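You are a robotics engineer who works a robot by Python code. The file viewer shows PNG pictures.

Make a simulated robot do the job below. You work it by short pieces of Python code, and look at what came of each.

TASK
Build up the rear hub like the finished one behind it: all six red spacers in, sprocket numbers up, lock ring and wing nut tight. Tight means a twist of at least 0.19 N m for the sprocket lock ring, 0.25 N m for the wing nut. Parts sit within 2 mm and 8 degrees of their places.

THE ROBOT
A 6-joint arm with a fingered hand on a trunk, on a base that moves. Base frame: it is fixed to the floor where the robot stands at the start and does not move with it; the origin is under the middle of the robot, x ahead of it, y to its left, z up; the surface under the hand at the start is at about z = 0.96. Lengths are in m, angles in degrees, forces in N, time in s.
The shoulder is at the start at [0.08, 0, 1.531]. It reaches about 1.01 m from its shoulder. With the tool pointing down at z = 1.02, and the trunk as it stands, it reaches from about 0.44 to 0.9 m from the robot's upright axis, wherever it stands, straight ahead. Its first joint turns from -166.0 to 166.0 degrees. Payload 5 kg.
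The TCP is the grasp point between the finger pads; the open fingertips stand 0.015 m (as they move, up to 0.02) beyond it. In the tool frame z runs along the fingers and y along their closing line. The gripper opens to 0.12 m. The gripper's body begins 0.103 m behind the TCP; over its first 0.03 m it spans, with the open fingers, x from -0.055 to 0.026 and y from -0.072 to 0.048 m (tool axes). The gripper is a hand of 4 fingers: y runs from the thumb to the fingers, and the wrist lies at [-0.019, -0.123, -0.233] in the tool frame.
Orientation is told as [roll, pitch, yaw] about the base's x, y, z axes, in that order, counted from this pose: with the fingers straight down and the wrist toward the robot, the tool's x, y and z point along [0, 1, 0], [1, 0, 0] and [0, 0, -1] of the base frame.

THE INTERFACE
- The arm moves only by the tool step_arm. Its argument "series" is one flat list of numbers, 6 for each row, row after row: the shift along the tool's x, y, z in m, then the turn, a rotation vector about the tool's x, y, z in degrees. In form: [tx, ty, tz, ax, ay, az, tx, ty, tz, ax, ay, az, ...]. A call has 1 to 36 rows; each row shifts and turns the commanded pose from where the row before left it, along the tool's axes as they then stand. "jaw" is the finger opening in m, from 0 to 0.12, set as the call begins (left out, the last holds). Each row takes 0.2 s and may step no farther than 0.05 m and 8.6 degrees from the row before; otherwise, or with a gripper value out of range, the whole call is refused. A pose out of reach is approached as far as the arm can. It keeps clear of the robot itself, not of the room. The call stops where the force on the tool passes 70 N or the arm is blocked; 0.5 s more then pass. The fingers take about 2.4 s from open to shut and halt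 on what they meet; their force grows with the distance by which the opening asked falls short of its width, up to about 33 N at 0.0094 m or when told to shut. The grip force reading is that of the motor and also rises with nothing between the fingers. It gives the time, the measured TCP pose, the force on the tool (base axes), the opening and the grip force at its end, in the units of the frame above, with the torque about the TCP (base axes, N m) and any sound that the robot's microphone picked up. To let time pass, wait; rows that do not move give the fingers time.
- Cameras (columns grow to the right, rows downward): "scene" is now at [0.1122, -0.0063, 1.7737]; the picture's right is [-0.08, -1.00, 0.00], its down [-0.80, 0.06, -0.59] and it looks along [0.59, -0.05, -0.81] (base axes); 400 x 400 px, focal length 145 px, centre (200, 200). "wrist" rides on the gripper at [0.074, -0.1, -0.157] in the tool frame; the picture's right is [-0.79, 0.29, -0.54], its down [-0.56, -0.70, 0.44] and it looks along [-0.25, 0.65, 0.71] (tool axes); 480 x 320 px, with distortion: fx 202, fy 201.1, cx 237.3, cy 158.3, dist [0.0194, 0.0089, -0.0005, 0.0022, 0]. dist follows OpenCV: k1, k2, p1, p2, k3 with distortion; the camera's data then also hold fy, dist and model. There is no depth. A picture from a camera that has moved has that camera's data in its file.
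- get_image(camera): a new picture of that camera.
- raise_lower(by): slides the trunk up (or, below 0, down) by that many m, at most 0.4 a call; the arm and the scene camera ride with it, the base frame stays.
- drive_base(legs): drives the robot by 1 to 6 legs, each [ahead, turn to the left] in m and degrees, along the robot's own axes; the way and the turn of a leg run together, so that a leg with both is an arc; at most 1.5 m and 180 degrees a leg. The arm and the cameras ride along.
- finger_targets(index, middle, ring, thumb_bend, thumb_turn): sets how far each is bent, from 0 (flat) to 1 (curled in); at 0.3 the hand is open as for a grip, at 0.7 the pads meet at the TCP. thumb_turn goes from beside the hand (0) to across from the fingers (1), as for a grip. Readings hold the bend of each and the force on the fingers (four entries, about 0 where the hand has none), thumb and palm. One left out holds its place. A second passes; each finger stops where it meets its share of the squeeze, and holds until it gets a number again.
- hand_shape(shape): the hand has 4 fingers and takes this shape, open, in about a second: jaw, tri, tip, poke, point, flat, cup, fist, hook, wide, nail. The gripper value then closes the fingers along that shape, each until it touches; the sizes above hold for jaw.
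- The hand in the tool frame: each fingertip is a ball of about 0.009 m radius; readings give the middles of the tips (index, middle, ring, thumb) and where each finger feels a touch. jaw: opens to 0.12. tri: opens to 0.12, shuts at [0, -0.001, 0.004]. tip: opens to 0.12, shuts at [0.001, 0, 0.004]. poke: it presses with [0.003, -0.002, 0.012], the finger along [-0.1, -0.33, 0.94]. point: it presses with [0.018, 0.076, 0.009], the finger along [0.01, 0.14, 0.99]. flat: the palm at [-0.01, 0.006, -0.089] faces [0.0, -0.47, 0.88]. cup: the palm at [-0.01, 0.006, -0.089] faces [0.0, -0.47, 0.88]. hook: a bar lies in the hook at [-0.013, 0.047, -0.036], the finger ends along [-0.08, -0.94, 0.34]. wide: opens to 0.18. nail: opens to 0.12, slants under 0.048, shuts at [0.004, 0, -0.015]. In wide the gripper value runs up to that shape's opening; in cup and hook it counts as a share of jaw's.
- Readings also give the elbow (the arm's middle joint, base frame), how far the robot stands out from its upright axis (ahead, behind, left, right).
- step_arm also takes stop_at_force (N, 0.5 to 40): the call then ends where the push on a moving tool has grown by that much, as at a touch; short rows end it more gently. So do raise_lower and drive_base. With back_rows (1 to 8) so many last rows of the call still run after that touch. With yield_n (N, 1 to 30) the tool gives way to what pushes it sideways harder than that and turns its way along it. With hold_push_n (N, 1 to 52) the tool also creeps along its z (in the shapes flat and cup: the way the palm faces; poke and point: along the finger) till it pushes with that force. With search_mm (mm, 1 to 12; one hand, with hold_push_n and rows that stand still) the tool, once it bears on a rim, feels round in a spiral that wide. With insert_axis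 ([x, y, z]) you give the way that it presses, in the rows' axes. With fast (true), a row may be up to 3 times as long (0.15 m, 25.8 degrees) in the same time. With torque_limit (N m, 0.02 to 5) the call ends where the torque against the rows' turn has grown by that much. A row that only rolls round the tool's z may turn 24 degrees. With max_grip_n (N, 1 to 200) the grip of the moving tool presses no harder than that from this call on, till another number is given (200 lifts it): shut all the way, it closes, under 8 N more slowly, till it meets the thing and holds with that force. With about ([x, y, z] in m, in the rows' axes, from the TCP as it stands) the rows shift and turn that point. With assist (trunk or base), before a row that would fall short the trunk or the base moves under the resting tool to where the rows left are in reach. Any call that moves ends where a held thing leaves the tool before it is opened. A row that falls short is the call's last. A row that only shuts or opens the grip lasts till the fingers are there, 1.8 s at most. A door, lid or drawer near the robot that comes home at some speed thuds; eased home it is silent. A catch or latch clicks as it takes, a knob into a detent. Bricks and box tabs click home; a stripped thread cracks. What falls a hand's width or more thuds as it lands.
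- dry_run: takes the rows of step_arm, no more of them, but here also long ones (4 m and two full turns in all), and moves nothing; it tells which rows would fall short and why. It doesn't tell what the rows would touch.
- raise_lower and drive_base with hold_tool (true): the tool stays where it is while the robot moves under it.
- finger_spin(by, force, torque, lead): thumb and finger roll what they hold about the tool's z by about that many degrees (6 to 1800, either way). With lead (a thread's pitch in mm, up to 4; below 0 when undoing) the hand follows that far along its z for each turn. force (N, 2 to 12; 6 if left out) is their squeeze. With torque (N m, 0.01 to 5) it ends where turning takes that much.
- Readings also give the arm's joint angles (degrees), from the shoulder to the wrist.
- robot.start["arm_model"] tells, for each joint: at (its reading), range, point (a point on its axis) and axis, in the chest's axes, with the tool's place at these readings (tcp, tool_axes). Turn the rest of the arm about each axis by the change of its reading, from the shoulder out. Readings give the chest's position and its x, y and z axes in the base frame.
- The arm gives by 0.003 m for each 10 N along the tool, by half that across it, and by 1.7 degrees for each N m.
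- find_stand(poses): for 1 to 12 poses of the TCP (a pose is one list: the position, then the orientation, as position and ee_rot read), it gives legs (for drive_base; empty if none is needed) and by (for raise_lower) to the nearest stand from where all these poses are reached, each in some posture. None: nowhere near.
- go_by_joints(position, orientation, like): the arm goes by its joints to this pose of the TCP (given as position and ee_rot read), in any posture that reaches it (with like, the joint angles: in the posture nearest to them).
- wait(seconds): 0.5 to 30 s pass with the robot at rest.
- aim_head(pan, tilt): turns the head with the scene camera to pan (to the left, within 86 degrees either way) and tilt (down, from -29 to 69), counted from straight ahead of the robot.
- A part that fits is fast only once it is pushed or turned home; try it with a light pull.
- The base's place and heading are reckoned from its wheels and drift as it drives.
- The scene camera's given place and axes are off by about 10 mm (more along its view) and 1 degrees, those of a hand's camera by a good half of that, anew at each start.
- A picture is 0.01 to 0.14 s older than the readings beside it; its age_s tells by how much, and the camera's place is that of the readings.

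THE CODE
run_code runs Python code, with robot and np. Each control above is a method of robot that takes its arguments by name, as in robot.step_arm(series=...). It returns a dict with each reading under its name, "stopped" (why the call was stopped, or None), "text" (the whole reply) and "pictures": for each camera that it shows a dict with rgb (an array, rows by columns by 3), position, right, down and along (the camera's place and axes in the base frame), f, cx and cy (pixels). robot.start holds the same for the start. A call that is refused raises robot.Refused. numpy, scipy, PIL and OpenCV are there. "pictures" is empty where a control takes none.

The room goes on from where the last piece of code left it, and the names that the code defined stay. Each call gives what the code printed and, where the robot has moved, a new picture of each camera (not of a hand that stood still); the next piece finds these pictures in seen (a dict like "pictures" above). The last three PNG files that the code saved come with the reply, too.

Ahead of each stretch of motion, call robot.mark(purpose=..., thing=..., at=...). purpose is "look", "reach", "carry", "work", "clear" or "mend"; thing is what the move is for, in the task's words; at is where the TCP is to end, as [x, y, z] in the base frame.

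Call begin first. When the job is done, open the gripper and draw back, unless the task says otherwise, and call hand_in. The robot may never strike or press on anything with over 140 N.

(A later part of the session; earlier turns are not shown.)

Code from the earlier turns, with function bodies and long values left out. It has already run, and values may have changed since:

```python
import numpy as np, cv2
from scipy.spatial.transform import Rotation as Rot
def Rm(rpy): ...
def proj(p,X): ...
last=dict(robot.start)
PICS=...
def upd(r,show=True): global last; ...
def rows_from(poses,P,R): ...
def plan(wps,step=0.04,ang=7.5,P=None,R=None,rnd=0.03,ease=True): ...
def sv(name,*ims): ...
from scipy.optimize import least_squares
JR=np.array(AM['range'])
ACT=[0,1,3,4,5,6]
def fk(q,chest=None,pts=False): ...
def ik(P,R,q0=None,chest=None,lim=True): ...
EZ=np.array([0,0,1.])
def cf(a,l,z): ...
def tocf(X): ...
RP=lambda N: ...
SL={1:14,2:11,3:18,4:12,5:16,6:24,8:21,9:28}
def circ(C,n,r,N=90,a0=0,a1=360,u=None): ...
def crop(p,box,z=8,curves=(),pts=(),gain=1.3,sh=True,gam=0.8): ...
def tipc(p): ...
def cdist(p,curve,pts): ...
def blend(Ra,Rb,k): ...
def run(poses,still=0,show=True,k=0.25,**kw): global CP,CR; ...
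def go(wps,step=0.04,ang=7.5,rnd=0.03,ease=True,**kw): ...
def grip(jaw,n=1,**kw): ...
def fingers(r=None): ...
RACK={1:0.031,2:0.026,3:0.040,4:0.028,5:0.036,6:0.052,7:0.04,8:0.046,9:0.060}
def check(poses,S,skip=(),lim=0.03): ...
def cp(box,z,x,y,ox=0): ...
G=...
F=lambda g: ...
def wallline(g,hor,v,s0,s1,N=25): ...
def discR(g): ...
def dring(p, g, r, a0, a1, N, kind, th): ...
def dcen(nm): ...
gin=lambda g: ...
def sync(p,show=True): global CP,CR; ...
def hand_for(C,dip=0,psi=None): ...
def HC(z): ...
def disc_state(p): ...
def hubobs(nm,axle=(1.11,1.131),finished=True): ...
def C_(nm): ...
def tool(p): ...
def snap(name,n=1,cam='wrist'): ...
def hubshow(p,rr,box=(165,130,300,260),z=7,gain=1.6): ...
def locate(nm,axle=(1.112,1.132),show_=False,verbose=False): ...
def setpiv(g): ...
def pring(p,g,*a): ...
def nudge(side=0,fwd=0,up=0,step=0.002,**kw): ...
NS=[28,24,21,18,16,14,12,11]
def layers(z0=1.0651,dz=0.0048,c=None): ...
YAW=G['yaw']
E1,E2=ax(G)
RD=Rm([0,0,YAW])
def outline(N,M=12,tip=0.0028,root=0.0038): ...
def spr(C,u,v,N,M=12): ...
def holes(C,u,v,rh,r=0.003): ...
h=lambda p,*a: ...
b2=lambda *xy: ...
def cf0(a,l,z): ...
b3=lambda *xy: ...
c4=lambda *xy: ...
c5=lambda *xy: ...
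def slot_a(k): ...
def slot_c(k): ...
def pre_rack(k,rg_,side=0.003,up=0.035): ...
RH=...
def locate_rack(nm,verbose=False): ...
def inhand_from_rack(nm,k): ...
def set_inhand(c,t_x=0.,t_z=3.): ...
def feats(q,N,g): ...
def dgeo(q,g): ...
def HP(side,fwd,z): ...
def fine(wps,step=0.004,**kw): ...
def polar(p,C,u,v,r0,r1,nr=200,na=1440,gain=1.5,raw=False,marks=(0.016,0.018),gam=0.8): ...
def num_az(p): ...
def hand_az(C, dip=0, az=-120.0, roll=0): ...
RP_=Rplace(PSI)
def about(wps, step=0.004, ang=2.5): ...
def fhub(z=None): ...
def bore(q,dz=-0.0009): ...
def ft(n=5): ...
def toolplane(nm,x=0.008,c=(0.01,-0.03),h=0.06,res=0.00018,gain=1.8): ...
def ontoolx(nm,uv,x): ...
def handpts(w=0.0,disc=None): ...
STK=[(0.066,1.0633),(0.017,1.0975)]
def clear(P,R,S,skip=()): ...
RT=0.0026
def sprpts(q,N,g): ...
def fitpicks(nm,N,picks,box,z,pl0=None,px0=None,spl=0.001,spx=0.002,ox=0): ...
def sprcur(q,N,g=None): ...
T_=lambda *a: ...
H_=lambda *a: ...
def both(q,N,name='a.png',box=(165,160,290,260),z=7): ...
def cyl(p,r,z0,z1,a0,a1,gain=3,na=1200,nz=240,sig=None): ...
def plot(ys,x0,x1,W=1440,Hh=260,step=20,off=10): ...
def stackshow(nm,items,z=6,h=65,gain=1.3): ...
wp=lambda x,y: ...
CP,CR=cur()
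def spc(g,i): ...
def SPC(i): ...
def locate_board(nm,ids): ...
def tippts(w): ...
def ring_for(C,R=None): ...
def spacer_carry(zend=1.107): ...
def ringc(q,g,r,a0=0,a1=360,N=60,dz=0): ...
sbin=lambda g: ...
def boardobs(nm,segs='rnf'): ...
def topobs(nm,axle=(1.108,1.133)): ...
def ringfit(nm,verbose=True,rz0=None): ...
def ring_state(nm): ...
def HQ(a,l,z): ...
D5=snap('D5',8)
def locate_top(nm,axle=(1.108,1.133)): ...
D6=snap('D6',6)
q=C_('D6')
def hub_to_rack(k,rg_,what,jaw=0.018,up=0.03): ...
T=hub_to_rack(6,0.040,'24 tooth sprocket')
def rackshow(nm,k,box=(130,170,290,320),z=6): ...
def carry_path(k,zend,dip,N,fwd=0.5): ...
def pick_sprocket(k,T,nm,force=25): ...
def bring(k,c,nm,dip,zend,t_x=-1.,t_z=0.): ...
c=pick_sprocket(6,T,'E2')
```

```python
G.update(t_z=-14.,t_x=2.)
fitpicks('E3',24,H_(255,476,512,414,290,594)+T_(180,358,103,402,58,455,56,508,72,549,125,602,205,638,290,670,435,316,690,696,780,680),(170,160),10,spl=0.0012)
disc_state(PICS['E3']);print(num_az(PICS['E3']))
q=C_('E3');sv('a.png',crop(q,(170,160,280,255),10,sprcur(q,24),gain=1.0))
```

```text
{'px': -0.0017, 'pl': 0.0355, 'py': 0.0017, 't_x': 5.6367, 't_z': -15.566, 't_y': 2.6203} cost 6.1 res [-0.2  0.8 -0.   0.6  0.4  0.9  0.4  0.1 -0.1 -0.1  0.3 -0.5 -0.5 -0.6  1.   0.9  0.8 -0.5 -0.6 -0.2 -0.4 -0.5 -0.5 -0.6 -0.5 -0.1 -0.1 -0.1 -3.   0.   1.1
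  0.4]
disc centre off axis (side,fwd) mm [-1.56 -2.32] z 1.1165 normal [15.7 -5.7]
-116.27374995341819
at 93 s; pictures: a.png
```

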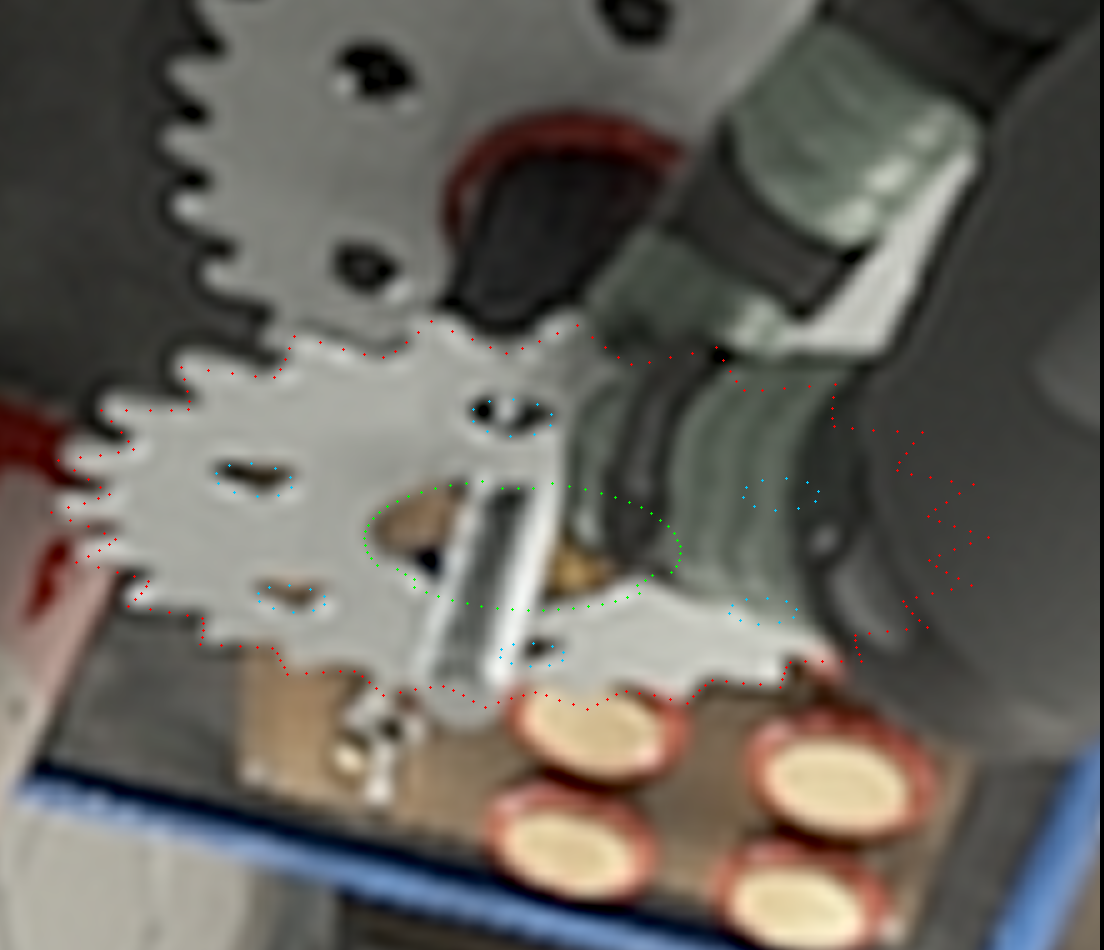

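```python
PY0=0.0025
import inspect
def fitpicks(nm,N,picks,box,z,pl0=None,px0=None,spl=0.001,spx=0.002,ox=0,spy=0.0008):
    q=C_(nm);pl0=G['pl'] if pl0 is None else pl0;px0=G['px'] if px0 is None else px0
    keys=['px','pl','py','t_x','t_z','t_y'];sc_=np.array([.001]*3+[1.]*3)
    P={k:np.array([cp(box,z,x,y,ox) for kk,x,y in picks if kk==k]).reshape(-1,2) for k in'htb'}
    best=None
    for ty in(-3,0,3):
      x0=np.array([G[k] for k in keys]);x0[5]+=ty
      def res(y,phase):
        global RT
        RT=0.0028+y[6]*0.001
        g=dict(G);g.update(zip(keys,x0+y[:6]*sc_));c,n,Hh,Tt=sprpts(q,N,g);e=[]
        f=proj(q,Hh)
        for uv in P['h']:
            d=f-uv;e+=list(d[np.argmin((d**2).sum(1))]/0.5)
        if phase:
            f=proj(q,Tt)
            for uv in P['t']:
                d=f-uv;e+=list(d[np.argmin((d**2).sum(1))]/0.6)
        elif len(P['t']): e+=list(cdist(q,circ(c,n,RP(N)+RT,360),P['t'])/0.5)
        if len(P['b']): e+=list(cdist(q,circ(c-n*0.0009,n,0.0175,180),P['b'])/0.5)
        e=np.array(e);e=np.sign(e)*np.sqrt(2*(np.sqrt(1+e*e)-1))
        return np.r_[e,(g['pl']-pl0)/spl,(g['px']-px0)/spx,(g['py']-PY0)/spy,g['t_y']/6,y[6]/0.5]
      o=least_squares(res,np.zeros(7),args=(False,));o=least_squares(res,o.x,args=(True,))
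      if best is None or o.cost<best[0]: best=(o.cost,x0+o.x[:6]*sc_,o.fun,o.x[6])
    G.update(zip(keys,best[1]));setpiv(G);globals()['RT']=0.0028
    print({k:round(float(G[k]),4) for k in keys},'tip',round(2.8+best[3],2),'cost',round(best[0],1),'res',best[2].round(1))
fitpicks('E3',24,H_(255,476,512,414,290,594)+T_(180,358,103,402,58,455,56,508,72,549,125,602,205,638,290,670,435,316,690,696,780,680),(170,160),10,pl0=0.0398,spl=0.0008)
sync(PICS['E3']);disc_state(PICS['E3'])
ws=[hand_az(HP(0,1.5,1.107),13),hand_az(HP(0,1.8,1.0995),13)]
print([clear(*w,tippts(0))['stack'] for w in ws+[hand_az(HP(0,0,1.092),8)]],ik(*ws[0]))
robot.mark(purpose='work',thing='24 tooth sprocket',at=list(hand_az(HP(0,0,1.093),9)[0]))
r=run(about(ws[:1],step=0.006,ang=5),still=0)
snap('E4',12);locate('E4',axle=(1.114,1.133));disc_state(PICS['E4']);print(num_az(PICS['E4']))
q=C_('E4');both(q,24)
```

```text
{'px': -0.0028, 'pl': 0.0389, 'py': 0.0033, 't_x': 5.724, 't_z': -15.4658, 't_y': 2.6824} tip 3.17 cost 5.9 res [ 0.3  0.8 -0.5  0.8  0.6  0.6  0.4  0.2 -0.   0.   0.3 -0.4 -0.4 -0.6  1.   0.8  0.7 -0.4 -0.6 -0.1 -0.4 -0.5 -0.8 -0.5 -0.8  0.  -0.5 -0.  -1.1 -0.6  1.
  0.4  0.7]
cam-pose minus cmd [-0.51  0.84  1.59] [-0.07 -0.27  0.35]
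disc centre off axis (side,fwd) mm [-2.72  0.71] z 1.1143 normal [15.6 -5.6]
[np.float64(0.01467593678978374), np.float64(0.011101328052781982), np.float64(0.004771841858687398)] (array([  31.7558,   19.1623,    0.    ,   98.9464,   39.5209, -111.0879,  134.6956]), np.float64(4.5067673447964227e-13))
t 94.3 cf [0.6361 0.0679 1.1187] rpy [-38.6, 65.9, 178.9] err mm [ 2.3 -2.  -1. ] [-0.  -0.1 -0.1] F [0.3, -0.5, -1.1] T [-0.03, 0.01, 0.04] w 0.0 g 24.5 stop: None
E4 pose corr [ 0.89 -1.35  0.66] [-0.06 -0.09 -0.01]
disc centre off axis (side,fwd) mm [1.62 2.26] z 1.106 normal [ -0.5 -12.8]
-120.12130180144733
at 94 s; pictures: scene, wrist, a.png
```

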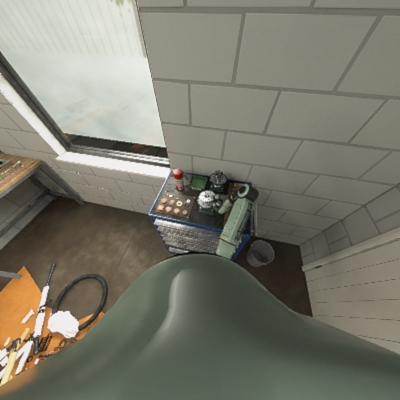

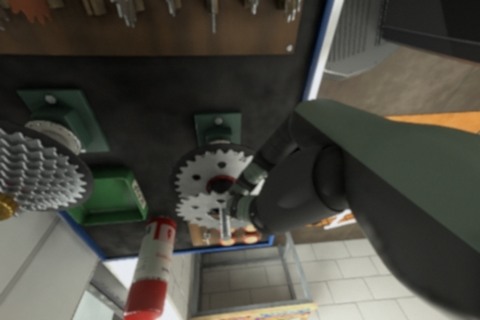

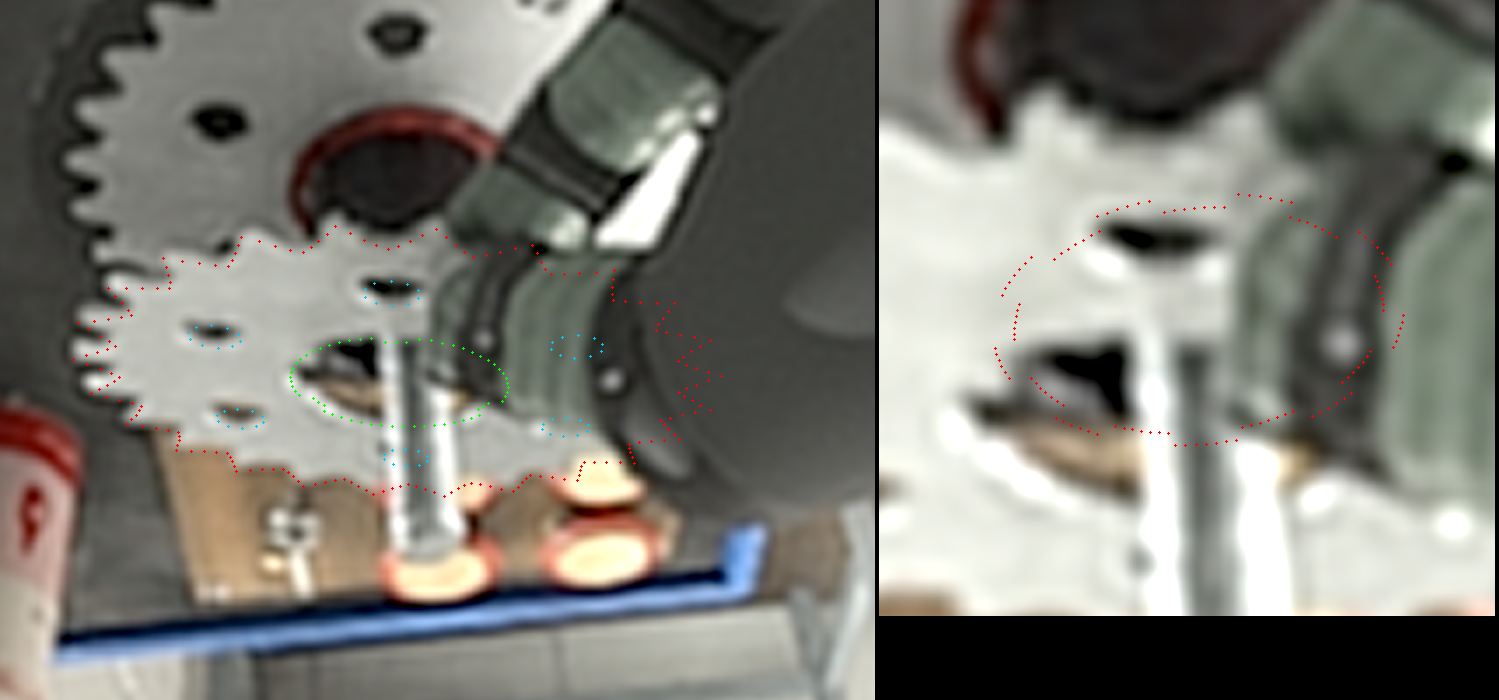

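```python
def side_force(r):
    f=np.array(r.get('mean force') or r['ft_force']);o=np.array([f@RP_[:,0],f@RP_[:,2],f[2]]);print('force side,fwd,up',o.round(2));return o
def look_in(nm,N):
    snap(nm,12);locate(nm);disc_state(PICS[nm]);print('number at',round(num_az(PICS[nm]),1));both(C_(nm),N)
sync(PICS['E4'])
ws=[hand_az(HP(0.2,1.8,1.103),13),hand_az(HP(0.2,1.6,1.0990),13),hand_az(HP(0.2,-1.2,1.0985),13),hand_az(HP(0.2,-1.5,1.0955),9),hand_az(HP(0.2,-1.2,1.092),8)]
r=run(about(ws,step=0.0025,ang=2.5),still=2,stop_at_force=5);side_force(r);fingers()
look_in('E5',24)
```

```text
cam-pose minus cmd [ 1.01 -0.13 -0.76] [-0.08 -0.15 -0.04]
t 96.8 cf [0.6302 0.0643 1.1011] rpy [-47.7, 69.1, 170.6] err mm [-1.8 -1.1 -0.1] [-0.   0.3 -0.1] F [2.7, 0.8, -0.7] T [-0.01, -0.03, 0.01] w 0.0 g 24.9 stop: None
force side,fwd,up [ 0.57  2.33 -0.42]
   bend: [0.7, 1.0, 1.0, 0.7, 1.0]
   finger forces: [24.8, 0.0, 0.0, 0.0, 25.0, 0.0]
   fingertips: [[0.0029, 0.0072, 0.0043], [-0.0123, -0.0027, -0.07], [-0.0328, -0.0053, -0.0783], [0.0004, -0.007, 0.0026]]
   touch: [[0.0012, 0.0021, 0.0037], -, -, [0.0019, 0.0009, 0.0032]]
   joint angles: [34.1, 16.9, 0.0, 96.4, 43.3, -106.6, 130.3]
E5 pose corr [ 1.41 -1.11 -1.25] [-0.1  -0.04 -0.  ]
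disc centre off axis (side,fwd) mm [-0.63 -1.77] z 1.0919 normal [-0.6 -8.2]
number at -119.9
at 97 s; pictures: scene, wrist, a.png
```

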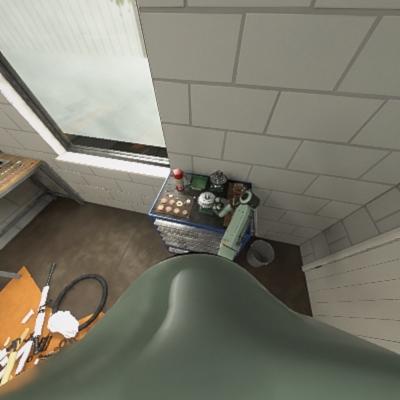

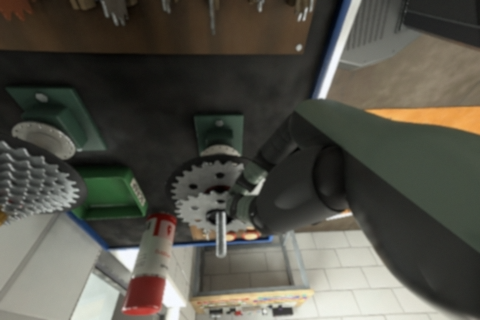

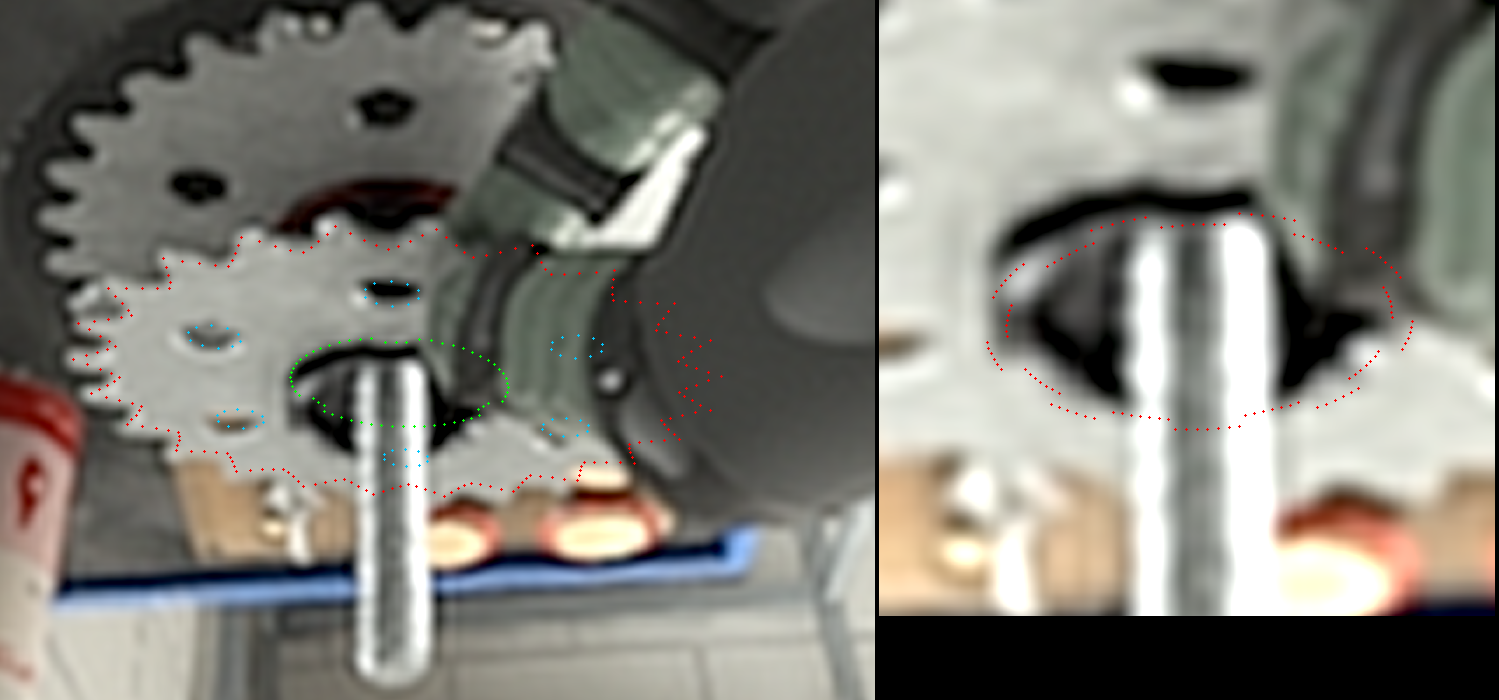

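```python
def let_go(N,nm,back=30):
    robot.mark(purpose='clear',thing='%d tooth sprocket'%N,at=list(CP-RP_[:,2]*back/1000))
    r=upd(robot.finger_targets(thumb_bend=0.6),False)
    r=nudge(0,-back,2,step=0.012,stop_at_force=6)
    snap(nm,8);locate(nm,axle=(1.105,1.13))
ZS={N:1.0651+0.0048*k for k,N in enumerate(NS)}
sync(PICS['E5'])
let_go(24,'E6')
sv('a.png',stackshow('E6',[(0.0593,ZS[28]),(RP(24)+0.0026,ZS[24]),(0.017,1.0975)],z=7))
```

```text
cam-pose minus cmd [-0.45  0.5   0.11] [0.   0.27 0.04]
t 99.5 cf [0.6168 0.0375 1.1035] rpy [-47.7, 69.1, 170.6] err mm [ 0.3 -2.6  0.2] [-0.  -0.1 -0.1] F [1.0, -0.1, 0.2] T [0.03, -0.03, 0.01] w 0.0167 g 0.0 stop: None
E6 pose corr [-0.17  0.24  0.26] [0.   0.01 0.1 ]
at 99 s; pictures: scene, wrist, a.png
```

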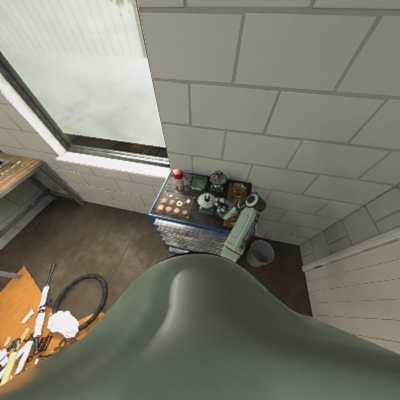

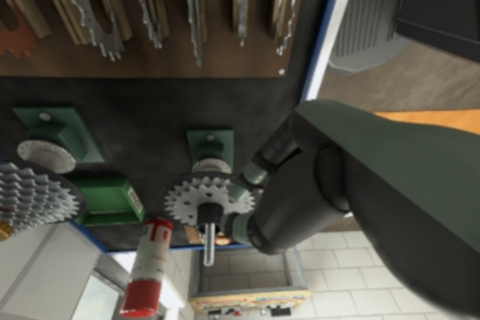

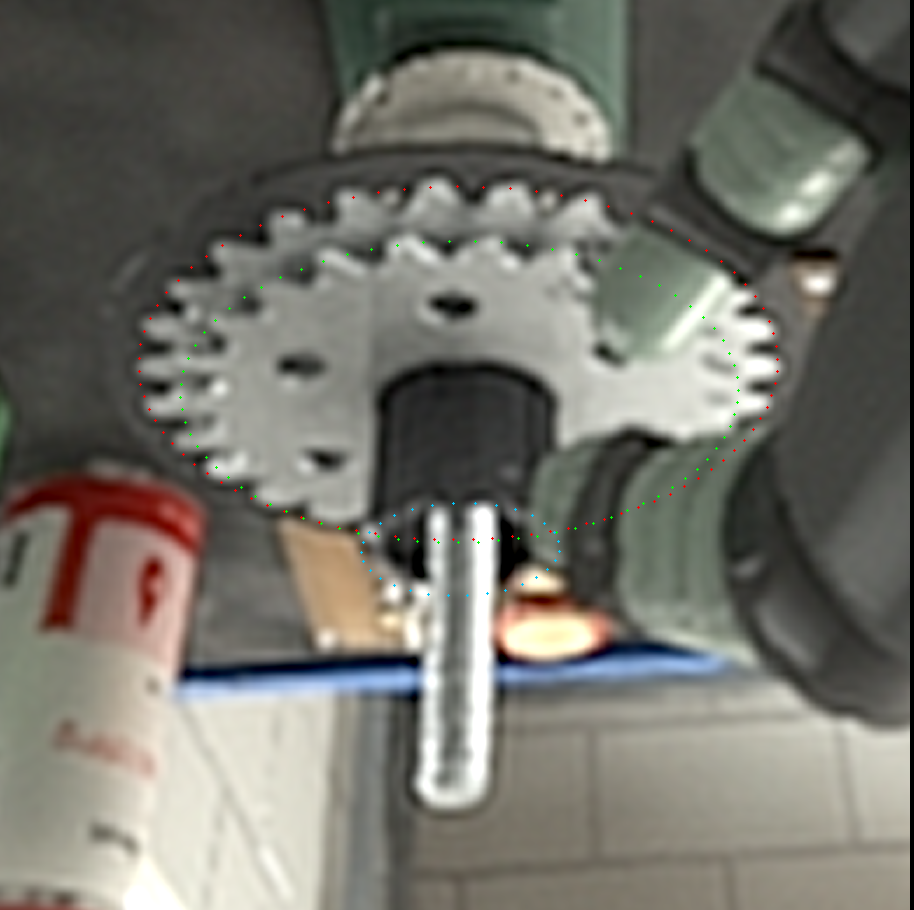

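```python
def hub_to_board(T,R,what,jaw,S=None,down=0.035):
    robot.mark(purpose='reach',thing=what,at=list(T))
    p1=CP+EZ*0.045-RP_[:,2]*0.008
    pre=T+EZ*down;a,l,_=tocf(T)
    poses=plan([(p1,blend(CR,R,0.12)),(cf(0.57,0.135,1.17),blend(CR,R,0.55)),(np.r_[(T-E2*0.015)[:2],1.09],blend(CR,R,0.95)),(pre,R)],0.04,8,P=CP,R=CR)
    check(poses,tippts(jaw) if S is None else S,skip=('board','table'))
    poses+=plan([(T,R)],0.012,P=pre,R=R)
    return poses
RS=Rm([0,0,YAW-45])
STK[:]=[(0.066,1.0633),(0.0595,1.0651),(0.0515,1.0699),(0.017,1.0975)]
sync(PICS['E6'])
T=SPC(1)+EZ*0.005+RS[:,1]*0.0005
poses=hub_to_board(T,RS,'red spacer 2',0.056)
print(robot.dry_run(series=rows_from(poses,CP,CR))['text'])
```

```text
cam-pose minus cmd [ 0.22 -1.34 -0.04] [-0.01  0.   -0.03]
rows 17 near: {'stack': (0.017, 0)} ik err 43.0 q end [-22.  23.   0.  83. -37. -99.  77.] max dq [6. 3. 0. 6. 8. 5. 5.]
would fall short: row 2, 3, 4, 5, 6, 7, 8, 9 (row 2: joint 5 at its end (1 is at the shoulder); short by 0.012 m and 4.0 degrees; another posture of the arm reaches the last pose; with assist the robot looks for a place from which the rows are in reach)
fingertips at the last pose, as now bent (base frame): [[0.651, 0.096, 0.979], [0.633, 0.098, 1.054], [0.612, 0.09, 1.062], [0.633, 0.122, 0.981]]
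at 99 s; pictures: scene, wrist
```

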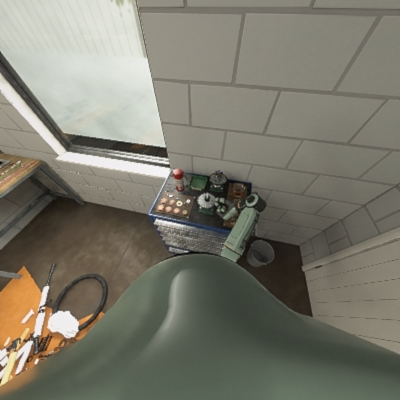

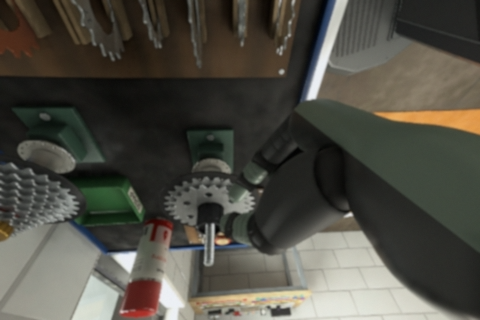

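```python
def jblend(Pa,Ra,Pb,Rb,qb0):
    qa,_=ik(Pa,Ra);qb,e=ik(Pb,Rb,q0=qb0)
    return lambda t:Rb if t>=1 else fk(qa+(qb-qa)*t)[1]
def hub_to_board(T,R,what,jaw,S=None,down=0.035):
    robot.mark(purpose='reach',thing=what,at=list(T))
    pre=T+EZ*down;B=jblend(CP,CR,pre,R,[-20,25,0,85,-30,-90,40])
    p1=CP+EZ*0.025-E1*0.02-RP_[:,2]*0.005
    pm=cf(0.555,0.125,1.145);p3=np.r_[(T-E2*0.02-E1*0.005)[:2],1.075]
    poses=plan([(p1,B(0.1)),((p1+pm)/2,B(0.3)),(pm,B(0.5)),((pm+p3)/2+EZ*.012,B(0.72)),(p3,B(0.93)),(pre,R)],0.04,8,P=CP,R=CR)
    check(poses,tippts(jaw) if S is None else S,skip=('board','table'))
    poses+=plan([(T,R)],0.012,P=pre,R=R)
    return poses
poses=hub_to_board(T,RS,'red spacer 2',0.056)
print(robot.dry_run(series=rows_from(poses,CP,CR))['text'])
```

```text
rows 16 near: {'stack': (0.018, 0)} ik err 39.4 q end [-22.  23.   0.  83. -37. -99.  77.] max dq [6. 3. 0. 7. 7. 6. 5.]
would fall short: row 2, 3, 4, 5, 6, 7, 8, 10 (row 2: joint 5 at its end (1 is at the shoulder); short by 0.011 m and 4.0 degrees; another posture of the arm reaches the last pose; with assist the robot looks for a place from which the rows are in reach)
fingertips at the last pose, as now bent (base frame): [[0.651, 0.096, 0.979], [0.633, 0.098, 1.054], [0.613, 0.09, 1.062], [0.633, 0.122, 0.981]]
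at 99 s; pictures: scene, wrist
```

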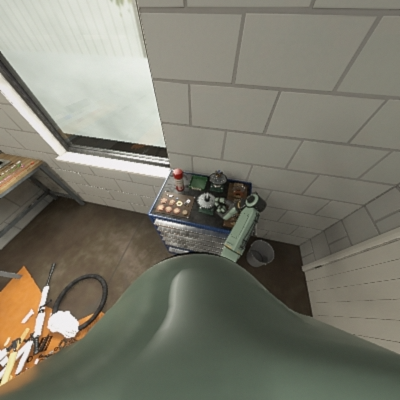

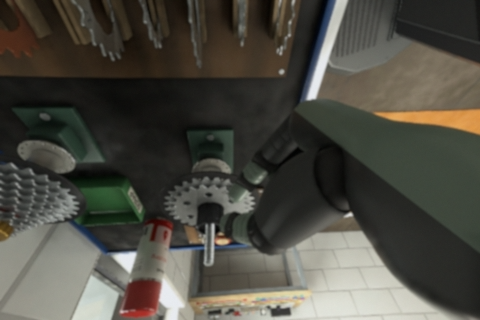

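```python
def jpath(vias,Rb,qb0,P=None,R=None,step=0.04,ang=8,tau=None,q6max=108,rnd=0.03):
    # positions follow the vias; orientation comes from blended joints kept in range
    P=CP if P is None else P;R=CR if R is None else R
    qa,_=ik(P,R,q0=last['joint angles']);qb,e=ik(vias[-1],Rb,q0=qb0)
    if e>1: print('end ik',e,qb)
    pts=np.array([P]+list(vias));L=np.r_[0,np.cumsum(np.linalg.norm(np.diff(pts,axis=0),axis=1))]
    tau=np.array([0]+list(tau)) if tau is not None else L/L[-1]
    wp=[];M=4
    for i in range(len(vias)):
        for f in np.arange(1,M+1)/M:
            p=pts[i]*(1-f)+pts[i+1]*f;t=tau[i]*(1-f)+tau[i+1]*f;q=qa+(qb-qa)*t
            if t>=1: wp.append((p,Rb));continue
            if t<=0: wp.append((p,R));continue
            Rw=fk(q)[1];lim=max(q6max,min(114.5,abs(qa[5])+0.5-40*t),min(114.5,abs(qb[5])+.5-40*(1-t)))
            lo,hi=JR[ACT,0].copy(),JR[ACT,1].copy();lo[4]=-lim
            def f_(x):
                qq=np.zeros(7);qq[ACT]=x;pp,rr=fk(qq);return np.r_[(pp-p)*3000,np.degrees(Rot.from_matrix(rr@Rw.T).as_rotvec())]
            o=least_squares(f_,np.clip(q[ACT],lo+.01,hi-.01),bounds=(lo,hi),max_nfev=30);qq=np.zeros(7);qq[ACT]=o.x
            wp.append((p,fk(qq)[1]))
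    return plan(wp,step,ang,P=P,R=R,rnd=rnd)
def hub_to_board(T,R,what,jaw,S=None,down=0.035):
    robot.mark(purpose='reach',thing=what,at=list(T))
    pre=T+EZ*down
    p1=CP+EZ*0.022-E1*0.02-RP_[:,2]*0.003
    pm=cf(0.56,0.125,1.145);p3=np.r_[(T-E2*0.02-E1*0.005)[:2],1.075]
    poses=jpath([p1,pm,(pm+p3)/2+EZ*.012,p3,pre],R,[-20,25,0,85,-30,-90,40],tau=[.1,.48,.74,.95,1])
    check(poses,tippts(jaw) if S is None else S,skip=('board','table'))
    poses+=plan([(T,R)],0.012,P=pre,R=R)
    return poses
def dryp(poses): 
    t=robot.dry_run(series=rows_from(poses,CP,CR)[:216])['text'].split('\n')[0];print(t);return 'every row' in t
poses=hub_to_board(T,RS,'red spacer 2',0.056)
ok=dryp(poses)
def at_spacer(i,nm):
    snap(nm,6);locate_board(nm,[j for j in range(6) if j!=i]+[i]);P,R=tool(PICS[nm]);e=R.T@(SPC(i)-P);print('ring in tool',(e*1000).round(1))
    sv('a.png',crop(C_(nm),(180,140,300,260),6,[circ(SPC(i)+EZ*.0012,EZ,0.0217,60)]+tipc(PICS[nm]),gain=1.0));return e
if ok:
    r=run(poses[:-5],jaw=0.056);r=run(poses[-5:],stop_at_force=4);fingers()
    e=at_spacer(1,'F1')
```

```text
rows 18 near: {'stack': (0.013, 0)} ik err 0.0 q end [-22.  23.   0.  83. -37. -99.  77.] max dq [5. 3. 0. 9. 6. 5. 4.]
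every row is in reach
t 103.4 cf [0.5819 0.2895 1.033 ] rpy [0.6, 0.9, -64.0] err mm [-0.8  0.6  0.7] [-0.  -0.2 -0.1] F [-0.2, 0.6, -0.1] T [0.01, 0.02, -0.01] w 0.0555 g 0.0 stop: None
t 105.8 cf [0.5835 0.2941 0.9841] rpy [0.1, 0.1, -62.9] err mm [-0.5  0.1  1.1] [ 0.1 -0.  -0.1] F [0.9, -0.1, 0.5] T [0.02, 0.0, -0.01] w 0.0555 g 0.1 stop: None
   bend: [0.51, 0.93, 0.95, 0.53, 1.0]
   finger forces: [0.1, 0.0, 0.0, 0.0, 0.0, 0.1]
   fingertips: [[0.0005, 0.0369, 0.0049], [-0.0115, -0.0055, -0.0553], [-0.0338, -0.0088, -0.0656], [-0.0003, -0.0387, 0.0022]]
   joint angles: [-22.2, 22.1, 0.0, 78.0, -36.9, -95.1, 80.0]
F1 pose corr [-1.31  0.47 -0.49] [ 0.03  0.05 -0.02]
ring in tool [1.5 1.3 4.4]
at 106 s; pictures: scene, wrist, a.png
```

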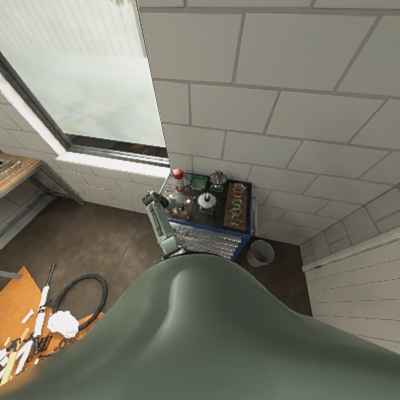

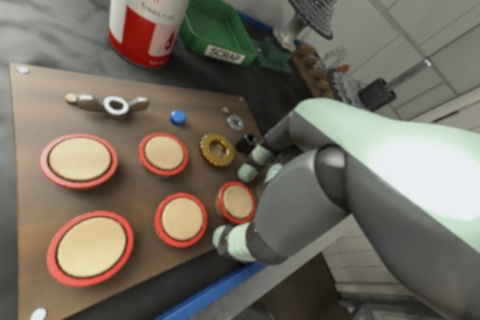

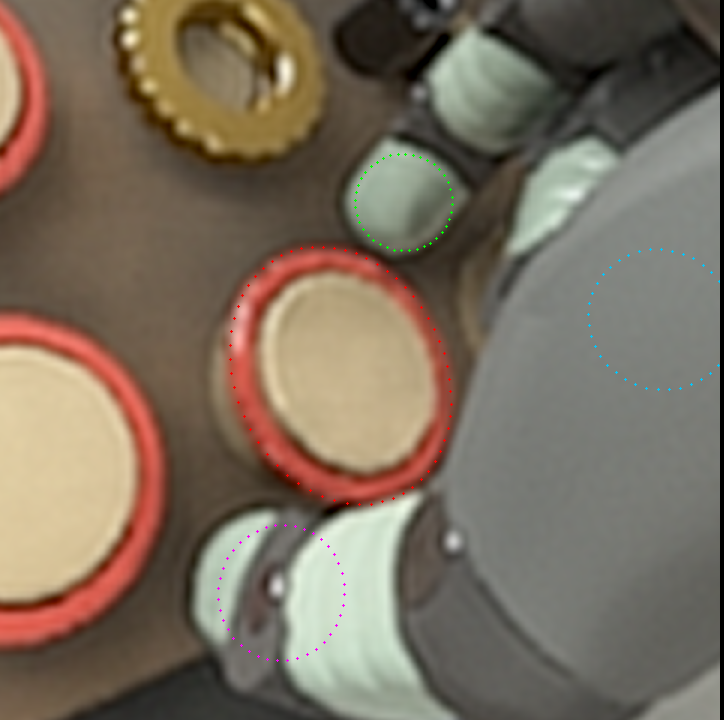

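```python
import inspect
sync(PICS['F1'])
robot.mark(purpose='reach',thing='red spacer',at=list(CP))
r=grip(0.0,max_grip_n=10);fingers()
snap('F2',8);locate_board('F2',[0,2,3,4,5][1:]);P,R=tool(PICS['F2']);e=R.T@(SPC(1)-P);print(e*1000)
G.update(rx=-0.0006,ry=0.0,rz=e[2],t_rx=0.,t_ry=0.)
im=ringfit('F2');print({k:round(G[k],4) for k in('rx','ry','rz','t_rx','t_ry')});sv('a.png',im)
```

```text
cam-pose minus cmd [-1.97  0.87 -0.85] [ 0.15  0.02 -0.09]
t 107.1 cf [0.5834 0.2942 0.9845] rpy [0.0, 0.0, -62.9] err mm [ 1.5 -0.7  2.1] [-0.2 -0.   0. ] F [0.3, 0.6, 0.2] T [0.02, 0.0, -0.03] w 0.0406 g 10.4 stop: None
   bend: [0.57, 0.94, 0.97, 0.57, 1.0]
   finger forces: [6.4, 0.1, 0.0, 0.0, 6.5, 0.1]
   fingertips: [[0.0, 0.0278, 0.0044], [-0.0112, -0.0046, -0.0578], [-0.0335, -0.0071, -0.0683], [0.0001, -0.0295, 0.0032]]
   touch: [[-0.0012, 0.021, 0.0035], -, -, [-0.0013, -0.0206, 0.0028]]
   joint angles: [-22.2, 22.1, 0.0, 78.1, -37.0, -95.1, 80.0]
F2 pose corr [-1.31  0.35 -0.54] [0.02 0.05 0.02]
[1.3907 1.2048 4.7558]
cost 13.5 rx=0.0005(0.0003) ry=0.0029(0.0006) drz=0.0002(0.0007) t_rx=-0.1102(1.5341) t_ry=-1.6142(1.0310)
[('F2', -0.1, 0.22), ('F2', 0.1, 0.21), ('F2', -0.31, 0.23), ('F2', 0.19, 0.23), ('F2', -0.71, 0.11), ('F2', 0.64, 0.06)]
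{'rx': np.float64(0.0005), 'ry': np.float64(0.0029), 'rz': np.float64(0.005), 't_rx': np.float64(-0.1102), 't_ry': np.float64(-1.6142)}
at 107 s; pictures: scene, wrist, a.png
```

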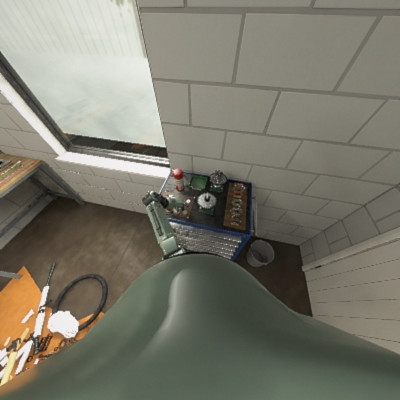

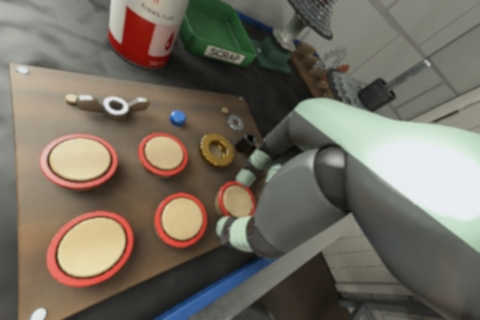

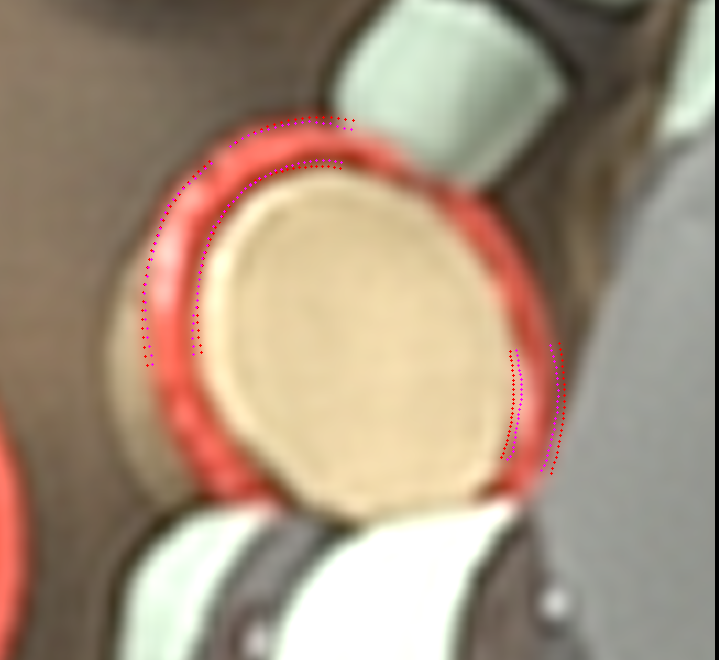

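```python
G.update(rx=0.0,ry=0.0005,rz=0.005,t_rx=0.,t_ry=0.)
sync(PICS['F2'])
poses,n=spacer_carry()
check(poses,tippts(0.04),skip=('board','table'))
robot.mark(purpose='carry',thing='red spacer',at=list(ring_for(HC(1.095))[0]))
r=run(poses);fingers()
snap('F3',10);locate_top('F3');im=ringfit('F3');ring_state('F3');print({k:round(float(G[k]),4) for k in('rx','ry','rz','t_rx','t_ry')});sv('a.png',im)
```

```text
cam-pose minus cmd [ 0.08 -0.02  0.33] [ 0.   -0.04  0.03]
rows 17 near: {'hub': (0.005, 16), 'stack': (0.005, 16)} ik err 0.0 q end [ 10.  17.   0. 109.  -5. -89.   6.] max dq [ 5.  1.  0.  6.  6.  3. 10.]
t 110.9 cf [0.6516 0.1025 1.1139] rpy [-0.3, 0.0, -17.9] err mm [ 0.9 -1.1  1.9] [-0.3  0.1 -0.1] F [0.7, -0.7, 0.4] T [0.02, -0.02, -0.01] w 0.039 g 10.2 stop: None
   bend: [0.57, 1.0, 1.0, 0.58, 1.0]
   finger forces: [7.9, 0.1, 0.0, 0.0, 8.0, 0.0]
   fingertips: [[0.0, 0.0278, 0.0044], [-0.0107, -0.0028, -0.0694], [-0.0332, -0.0059, -0.0781], [0.0001, -0.0273, 0.0026]]
   touch: [[-0.0002, 0.0213, 0.0038], -, -, [-0.0002, -0.0199, 0.0035]]
   joint angles: [10.2, 17.2, 0.0, 108.3, -4.8, -88.6, 6.0]
F3 pose corr [-0.53 -0.33 -0.28] [ 0.01 -0.05  0.08]
cost 14.0 rx=0.0000(0.0003) ry=0.0028(0.0006) drz=0.0003(0.0007) t_rx=-0.3245(1.5094) t_ry=0.0749(0.9624)
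[('F3', -0.17, 0.25), ('F3', 0.08, 0.25), ('F3', -0.45, 0.1), ('F3', 0.46, 0.23), ('F3', -0.62, 0.15), ('F3', 0.48, 0.21)]
ring off axis (along,lateral) mm [ 2.85 -0.4 ] z 1.1072
{'rx': 0.0, 'ry': 0.0028, 'rz': 0.0053, 't_rx': -0.3245, 't_ry': 0.0749}
at 111 s; pictures: scene, wrist, a.png
```

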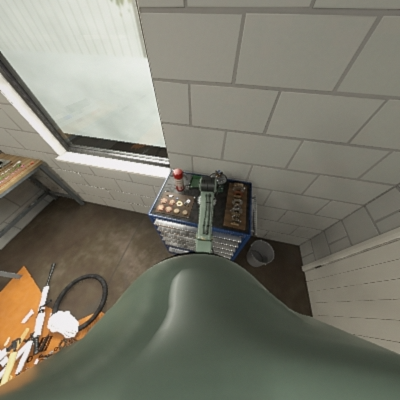

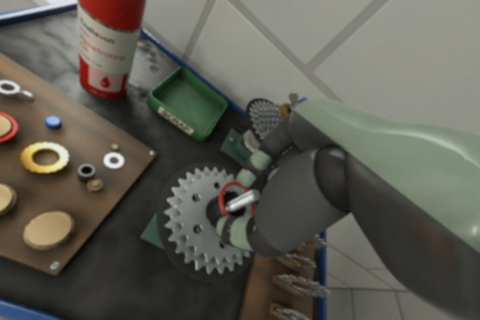

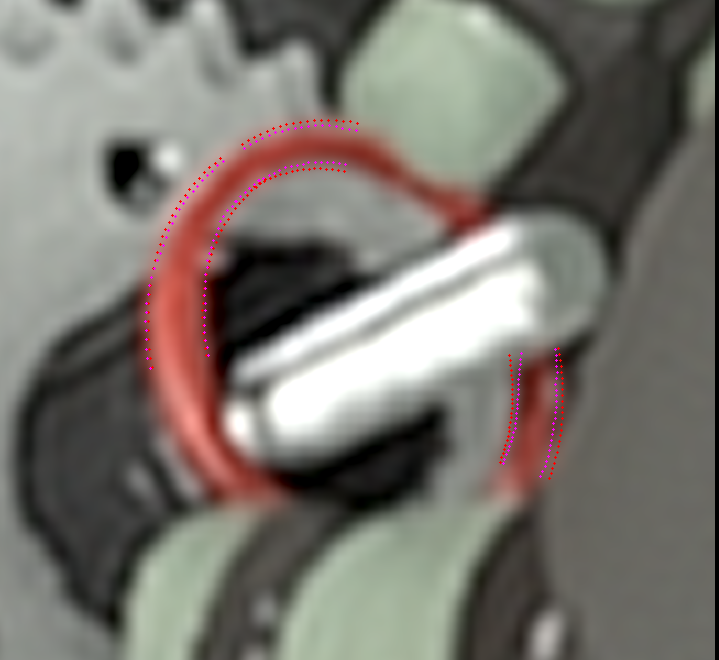

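```python
G['ry']=0.0023
sync(PICS['F3'])
r=go([ring_for(HQ(-0.3,0.2,1.102)),ring_for(HQ(-0.3,0.2,1.095))],step=.004,rnd=.001,stop_at_force=2.5);fingers()
snap('F4',10);locate_top('F4');rs=dict(G);im=ringfit('F4');ring_state('F4');print({k:round(float(G[k]),4) for k in('rx','ry','rz','t_rx','t_ry')});sv('a.png',im)
```

```text
cam-pose minus cmd [ 0.13 -0.28 -0.02] [-0.19 -0.01  0.03]
t 112.3 cf [0.6492 0.1034 1.1027] rpy [0.2, 0.1, -17.8] err mm [ 0.8 -0.3  2.4] [0.2 0.  0. ] F [-1.2, -0.5, 0.4] T [-0.02, 0.0, -0.01] w 0.0389 g 9.9 stop: None
   bend: [0.57, 1.0, 1.0, 0.58, 1.0]
   finger forces: [7.7, 0.1, 0.0, 0.1, 8.5, 0.0]
   fingertips: [[0.0, 0.0278, 0.0044], [-0.0107, -0.0028, -0.0694], [-0.0332, -0.0059, -0.0781], [0.0001, -0.0273, 0.0026]]
   touch: [[-0.0005, 0.0225, 0.0039], -, -, [-0.0006, -0.0204, 0.003]]
   joint angles: [10.4, 16.2, 0.0, 107.7, -4.3, -87.1, 6.3]
F4 pose corr [-1.89 -0.98  0.6 ] [-0.06 -0.03 -0.01]
cost 13.1 rx=-0.0002(0.0003) ry=0.0026(0.0006) drz=0.0002(0.0007) t_rx=-0.4192(1.4742) t_ry=-0.5888(1.0094)
[('F4', -0.1, 0.18), ('F4', 0.0, 0.12), ('F4', -0.3, 0.16), ('F4', 0.35, 0.23), ('F4', -0.69, 0.1), ('F4', 0.61, 0.13)]
ring off axis (along,lateral) mm [ 0.41 -0.38] z 1.0963
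{'rx': -0.0002, 'ry': 0.0026, 'rz': 0.0055, 't_rx': -0.4192, 't_ry': -0.5888}
at 112 s; pictures: scene, wrist, a.png
```

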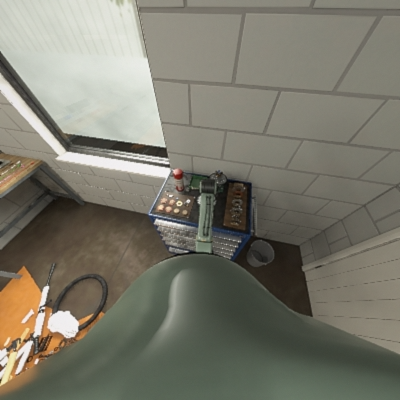

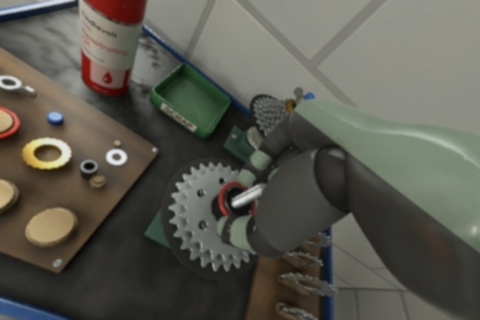

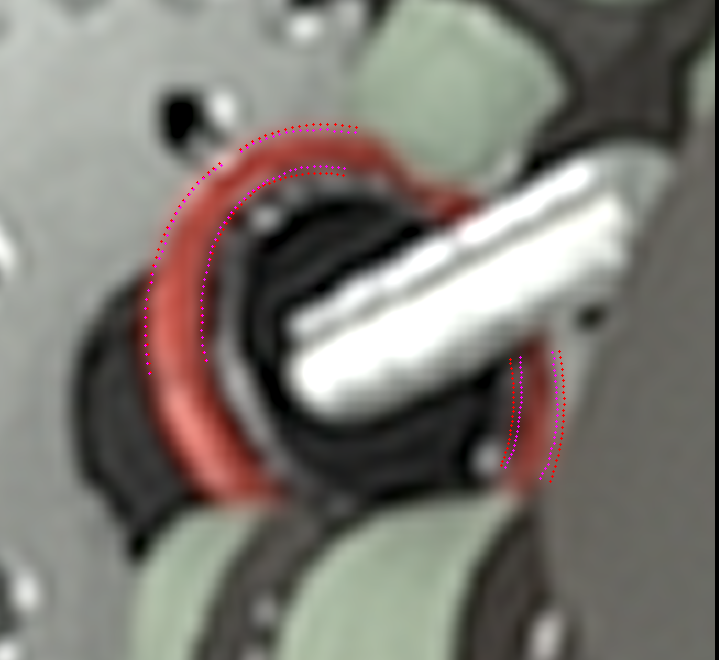

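```python
sync(PICS['F4'])
robot.mark(purpose='clear',thing='red spacer',at=list(CP))
r=upd(robot.finger_targets(index=0.52,thumb_bend=0.51));print(r['text'][-400:])
snap('F5',8);locate_top('F5')
print(STK,ZS)
sv('a.png',stackshow('F5',[(0.0215,ZS[24]+0.003)],z=7,h=55))
```

```text
cam-pose minus cmd [ 0.06 -0.44  0.88] [ 0.18 -0.07 -0.04]
t 113.6 P [0.65, -0.0999, 1.1026] rpy [0.2, 0.0, -17.8] F [0.5, 0.1, -0.2] T [-0.02, 0.05, -0.01] w 0.0593 g 0.1 stop: None
-0.0779], [-0.0028, -0.0376, 0.0034]]
joint angles: [10.4, 16.2, 0.0, 107.7, -4.3, -87.1, 6.3]
elbow: [0.2268, -0.0287, 1.1776]
trunk travel left (down, up): [-0.837, 0.003]
robot x, y, heading: [0.0015, -0.0032, 0.1]
stands out: [0.717, 0.296, 0.338, 0.338]
chest position: [0.0008, -0.0007, 1.5573]
chest axes: [[1.0, 0.0, -0.0001], [0.0, 1.0, 0.0], [0.0001, 0.0, 1.0]]
head pan, tilt: [-4.4, 53.8]
F5 pose corr [-1.79 -1.21  0.7 ] [-0.02 -0.02  0.01]
[(0.066, 1.0633), (0.0595, 1.0651), (0.0515, 1.0699), (0.017, 1.0975)] {28: 1.0651, 24: 1.0698999999999999, 21: 1.0747, 18: 1.0795, 16: 1.0843, 14: 1.0891, 12: 1.0938999999999999, 11: 1.0987}
at 114 s; pictures: scene, wrist, a.png
```

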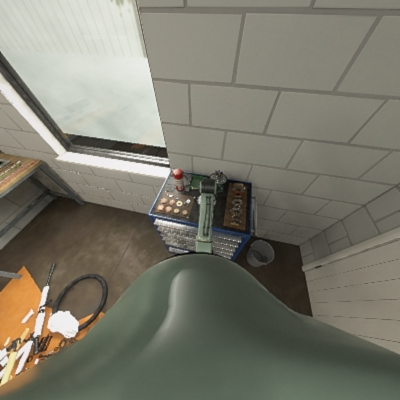

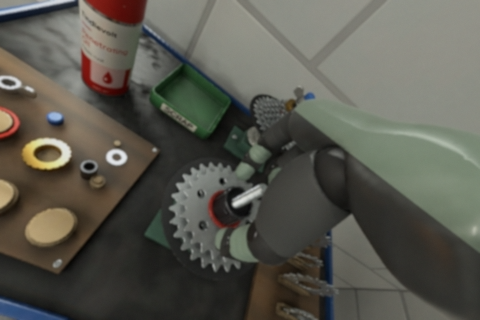

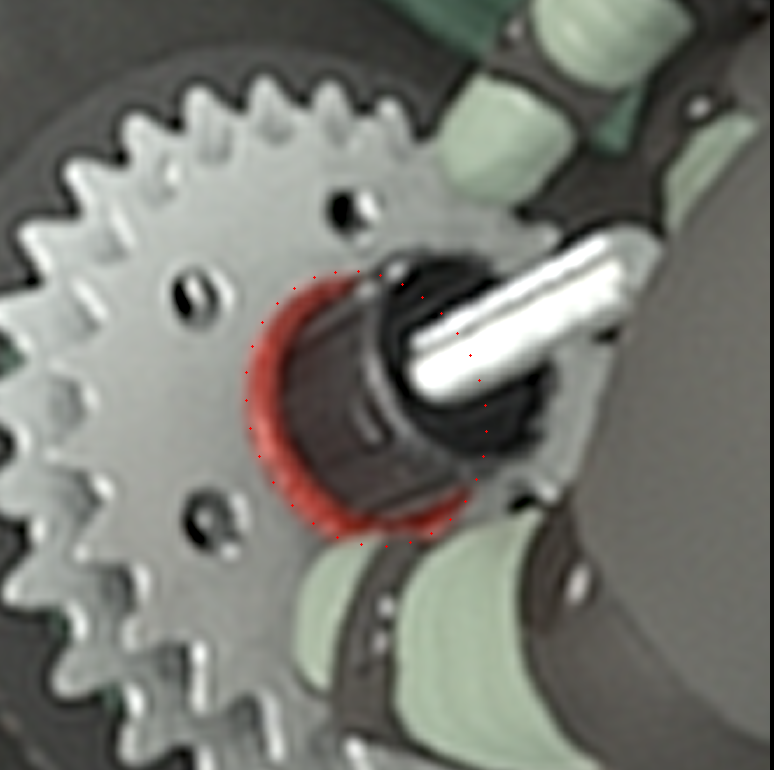

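```python
STK[:]=[(0.066,1.0633),(0.0595,1.0651),(0.0515,1.0699),(0.0215,1.0729),(0.017,1.0975)]
sync(PICS['F5'])
robot.mark(purpose='clear',thing='red spacer',at=list(np.r_[CP[:2],1.158]))
T=hub_to_rack(8,0.035,'21 tooth sprocket')
snap('F6',8);locate_rack('F6');sv('a.png',rackshow('F6',8));print(RACK)
P,R=tool(PICS['F6']);print((R.T@(slot_c(8)-P)*1000).round(1))
```

```text
cam-pose minus cmd [ 0.36  0.02 -0.06] [ 0.04 -0.01  0.03]
t 114.6 cf [0.6499 0.1027 1.1585] rpy [0.2, 0.0, -17.8] err mm [ 0.7 -0.7  0.5] [-0.1  0.   0. ] F [0.3, 1.1, -0.2] T [0.03, 0.0, -0.01] w 0.0593 g 0.0 stop: None
rows 9 near: {'hub': (0.016, 0), 's7': (0.025, 8), 's8': (0.014, 8)} ik err 0.0 q end [ 30.  45.   0.  55.   8. -63. -14.] max dq [ 4.  4.  0. 10.  2.  7.  3.]
t 117.0 cf [ 0.8417 -0.0967  1.0804] rpy [0.1, -0.1, -17.7] err mm [ 1.2 -0.1 -0.1] [ 0.1 -0.1  0.1] F [0.5, 0.5, -0.1] T [0.0, 0.02, 0.0] w 0.0176 g 0.1 stop: None
   bend: [0.63, 0.93, 0.95, 0.64, 1.0]
   finger forces: [0.0, 0.0, 0.0, 0.1, 0.1, 0.1]
   fingertips: [[0.0014, 0.0178, 0.0052], [-0.0117, -0.0043, -0.055], [-0.0325, -0.0079, -0.0664], [0.001, -0.0191, 0.0034]]
   joint angles: [30.2, 45.1, 0.0, 54.0, 8.4, -62.9, -13.8]
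F6 pose corr [ 0.53 -0.13 -1.38] [-0.05  0.05 -0.01]
{1: 0.031, 2: 0.026, 3: 0.04, 4: 0.028, 5: 0.036, 7: 0.04, 8: 0.046}
[-0.8 -1.1 68.1]
at 117 s; pictures: scene, wrist, a.png
```

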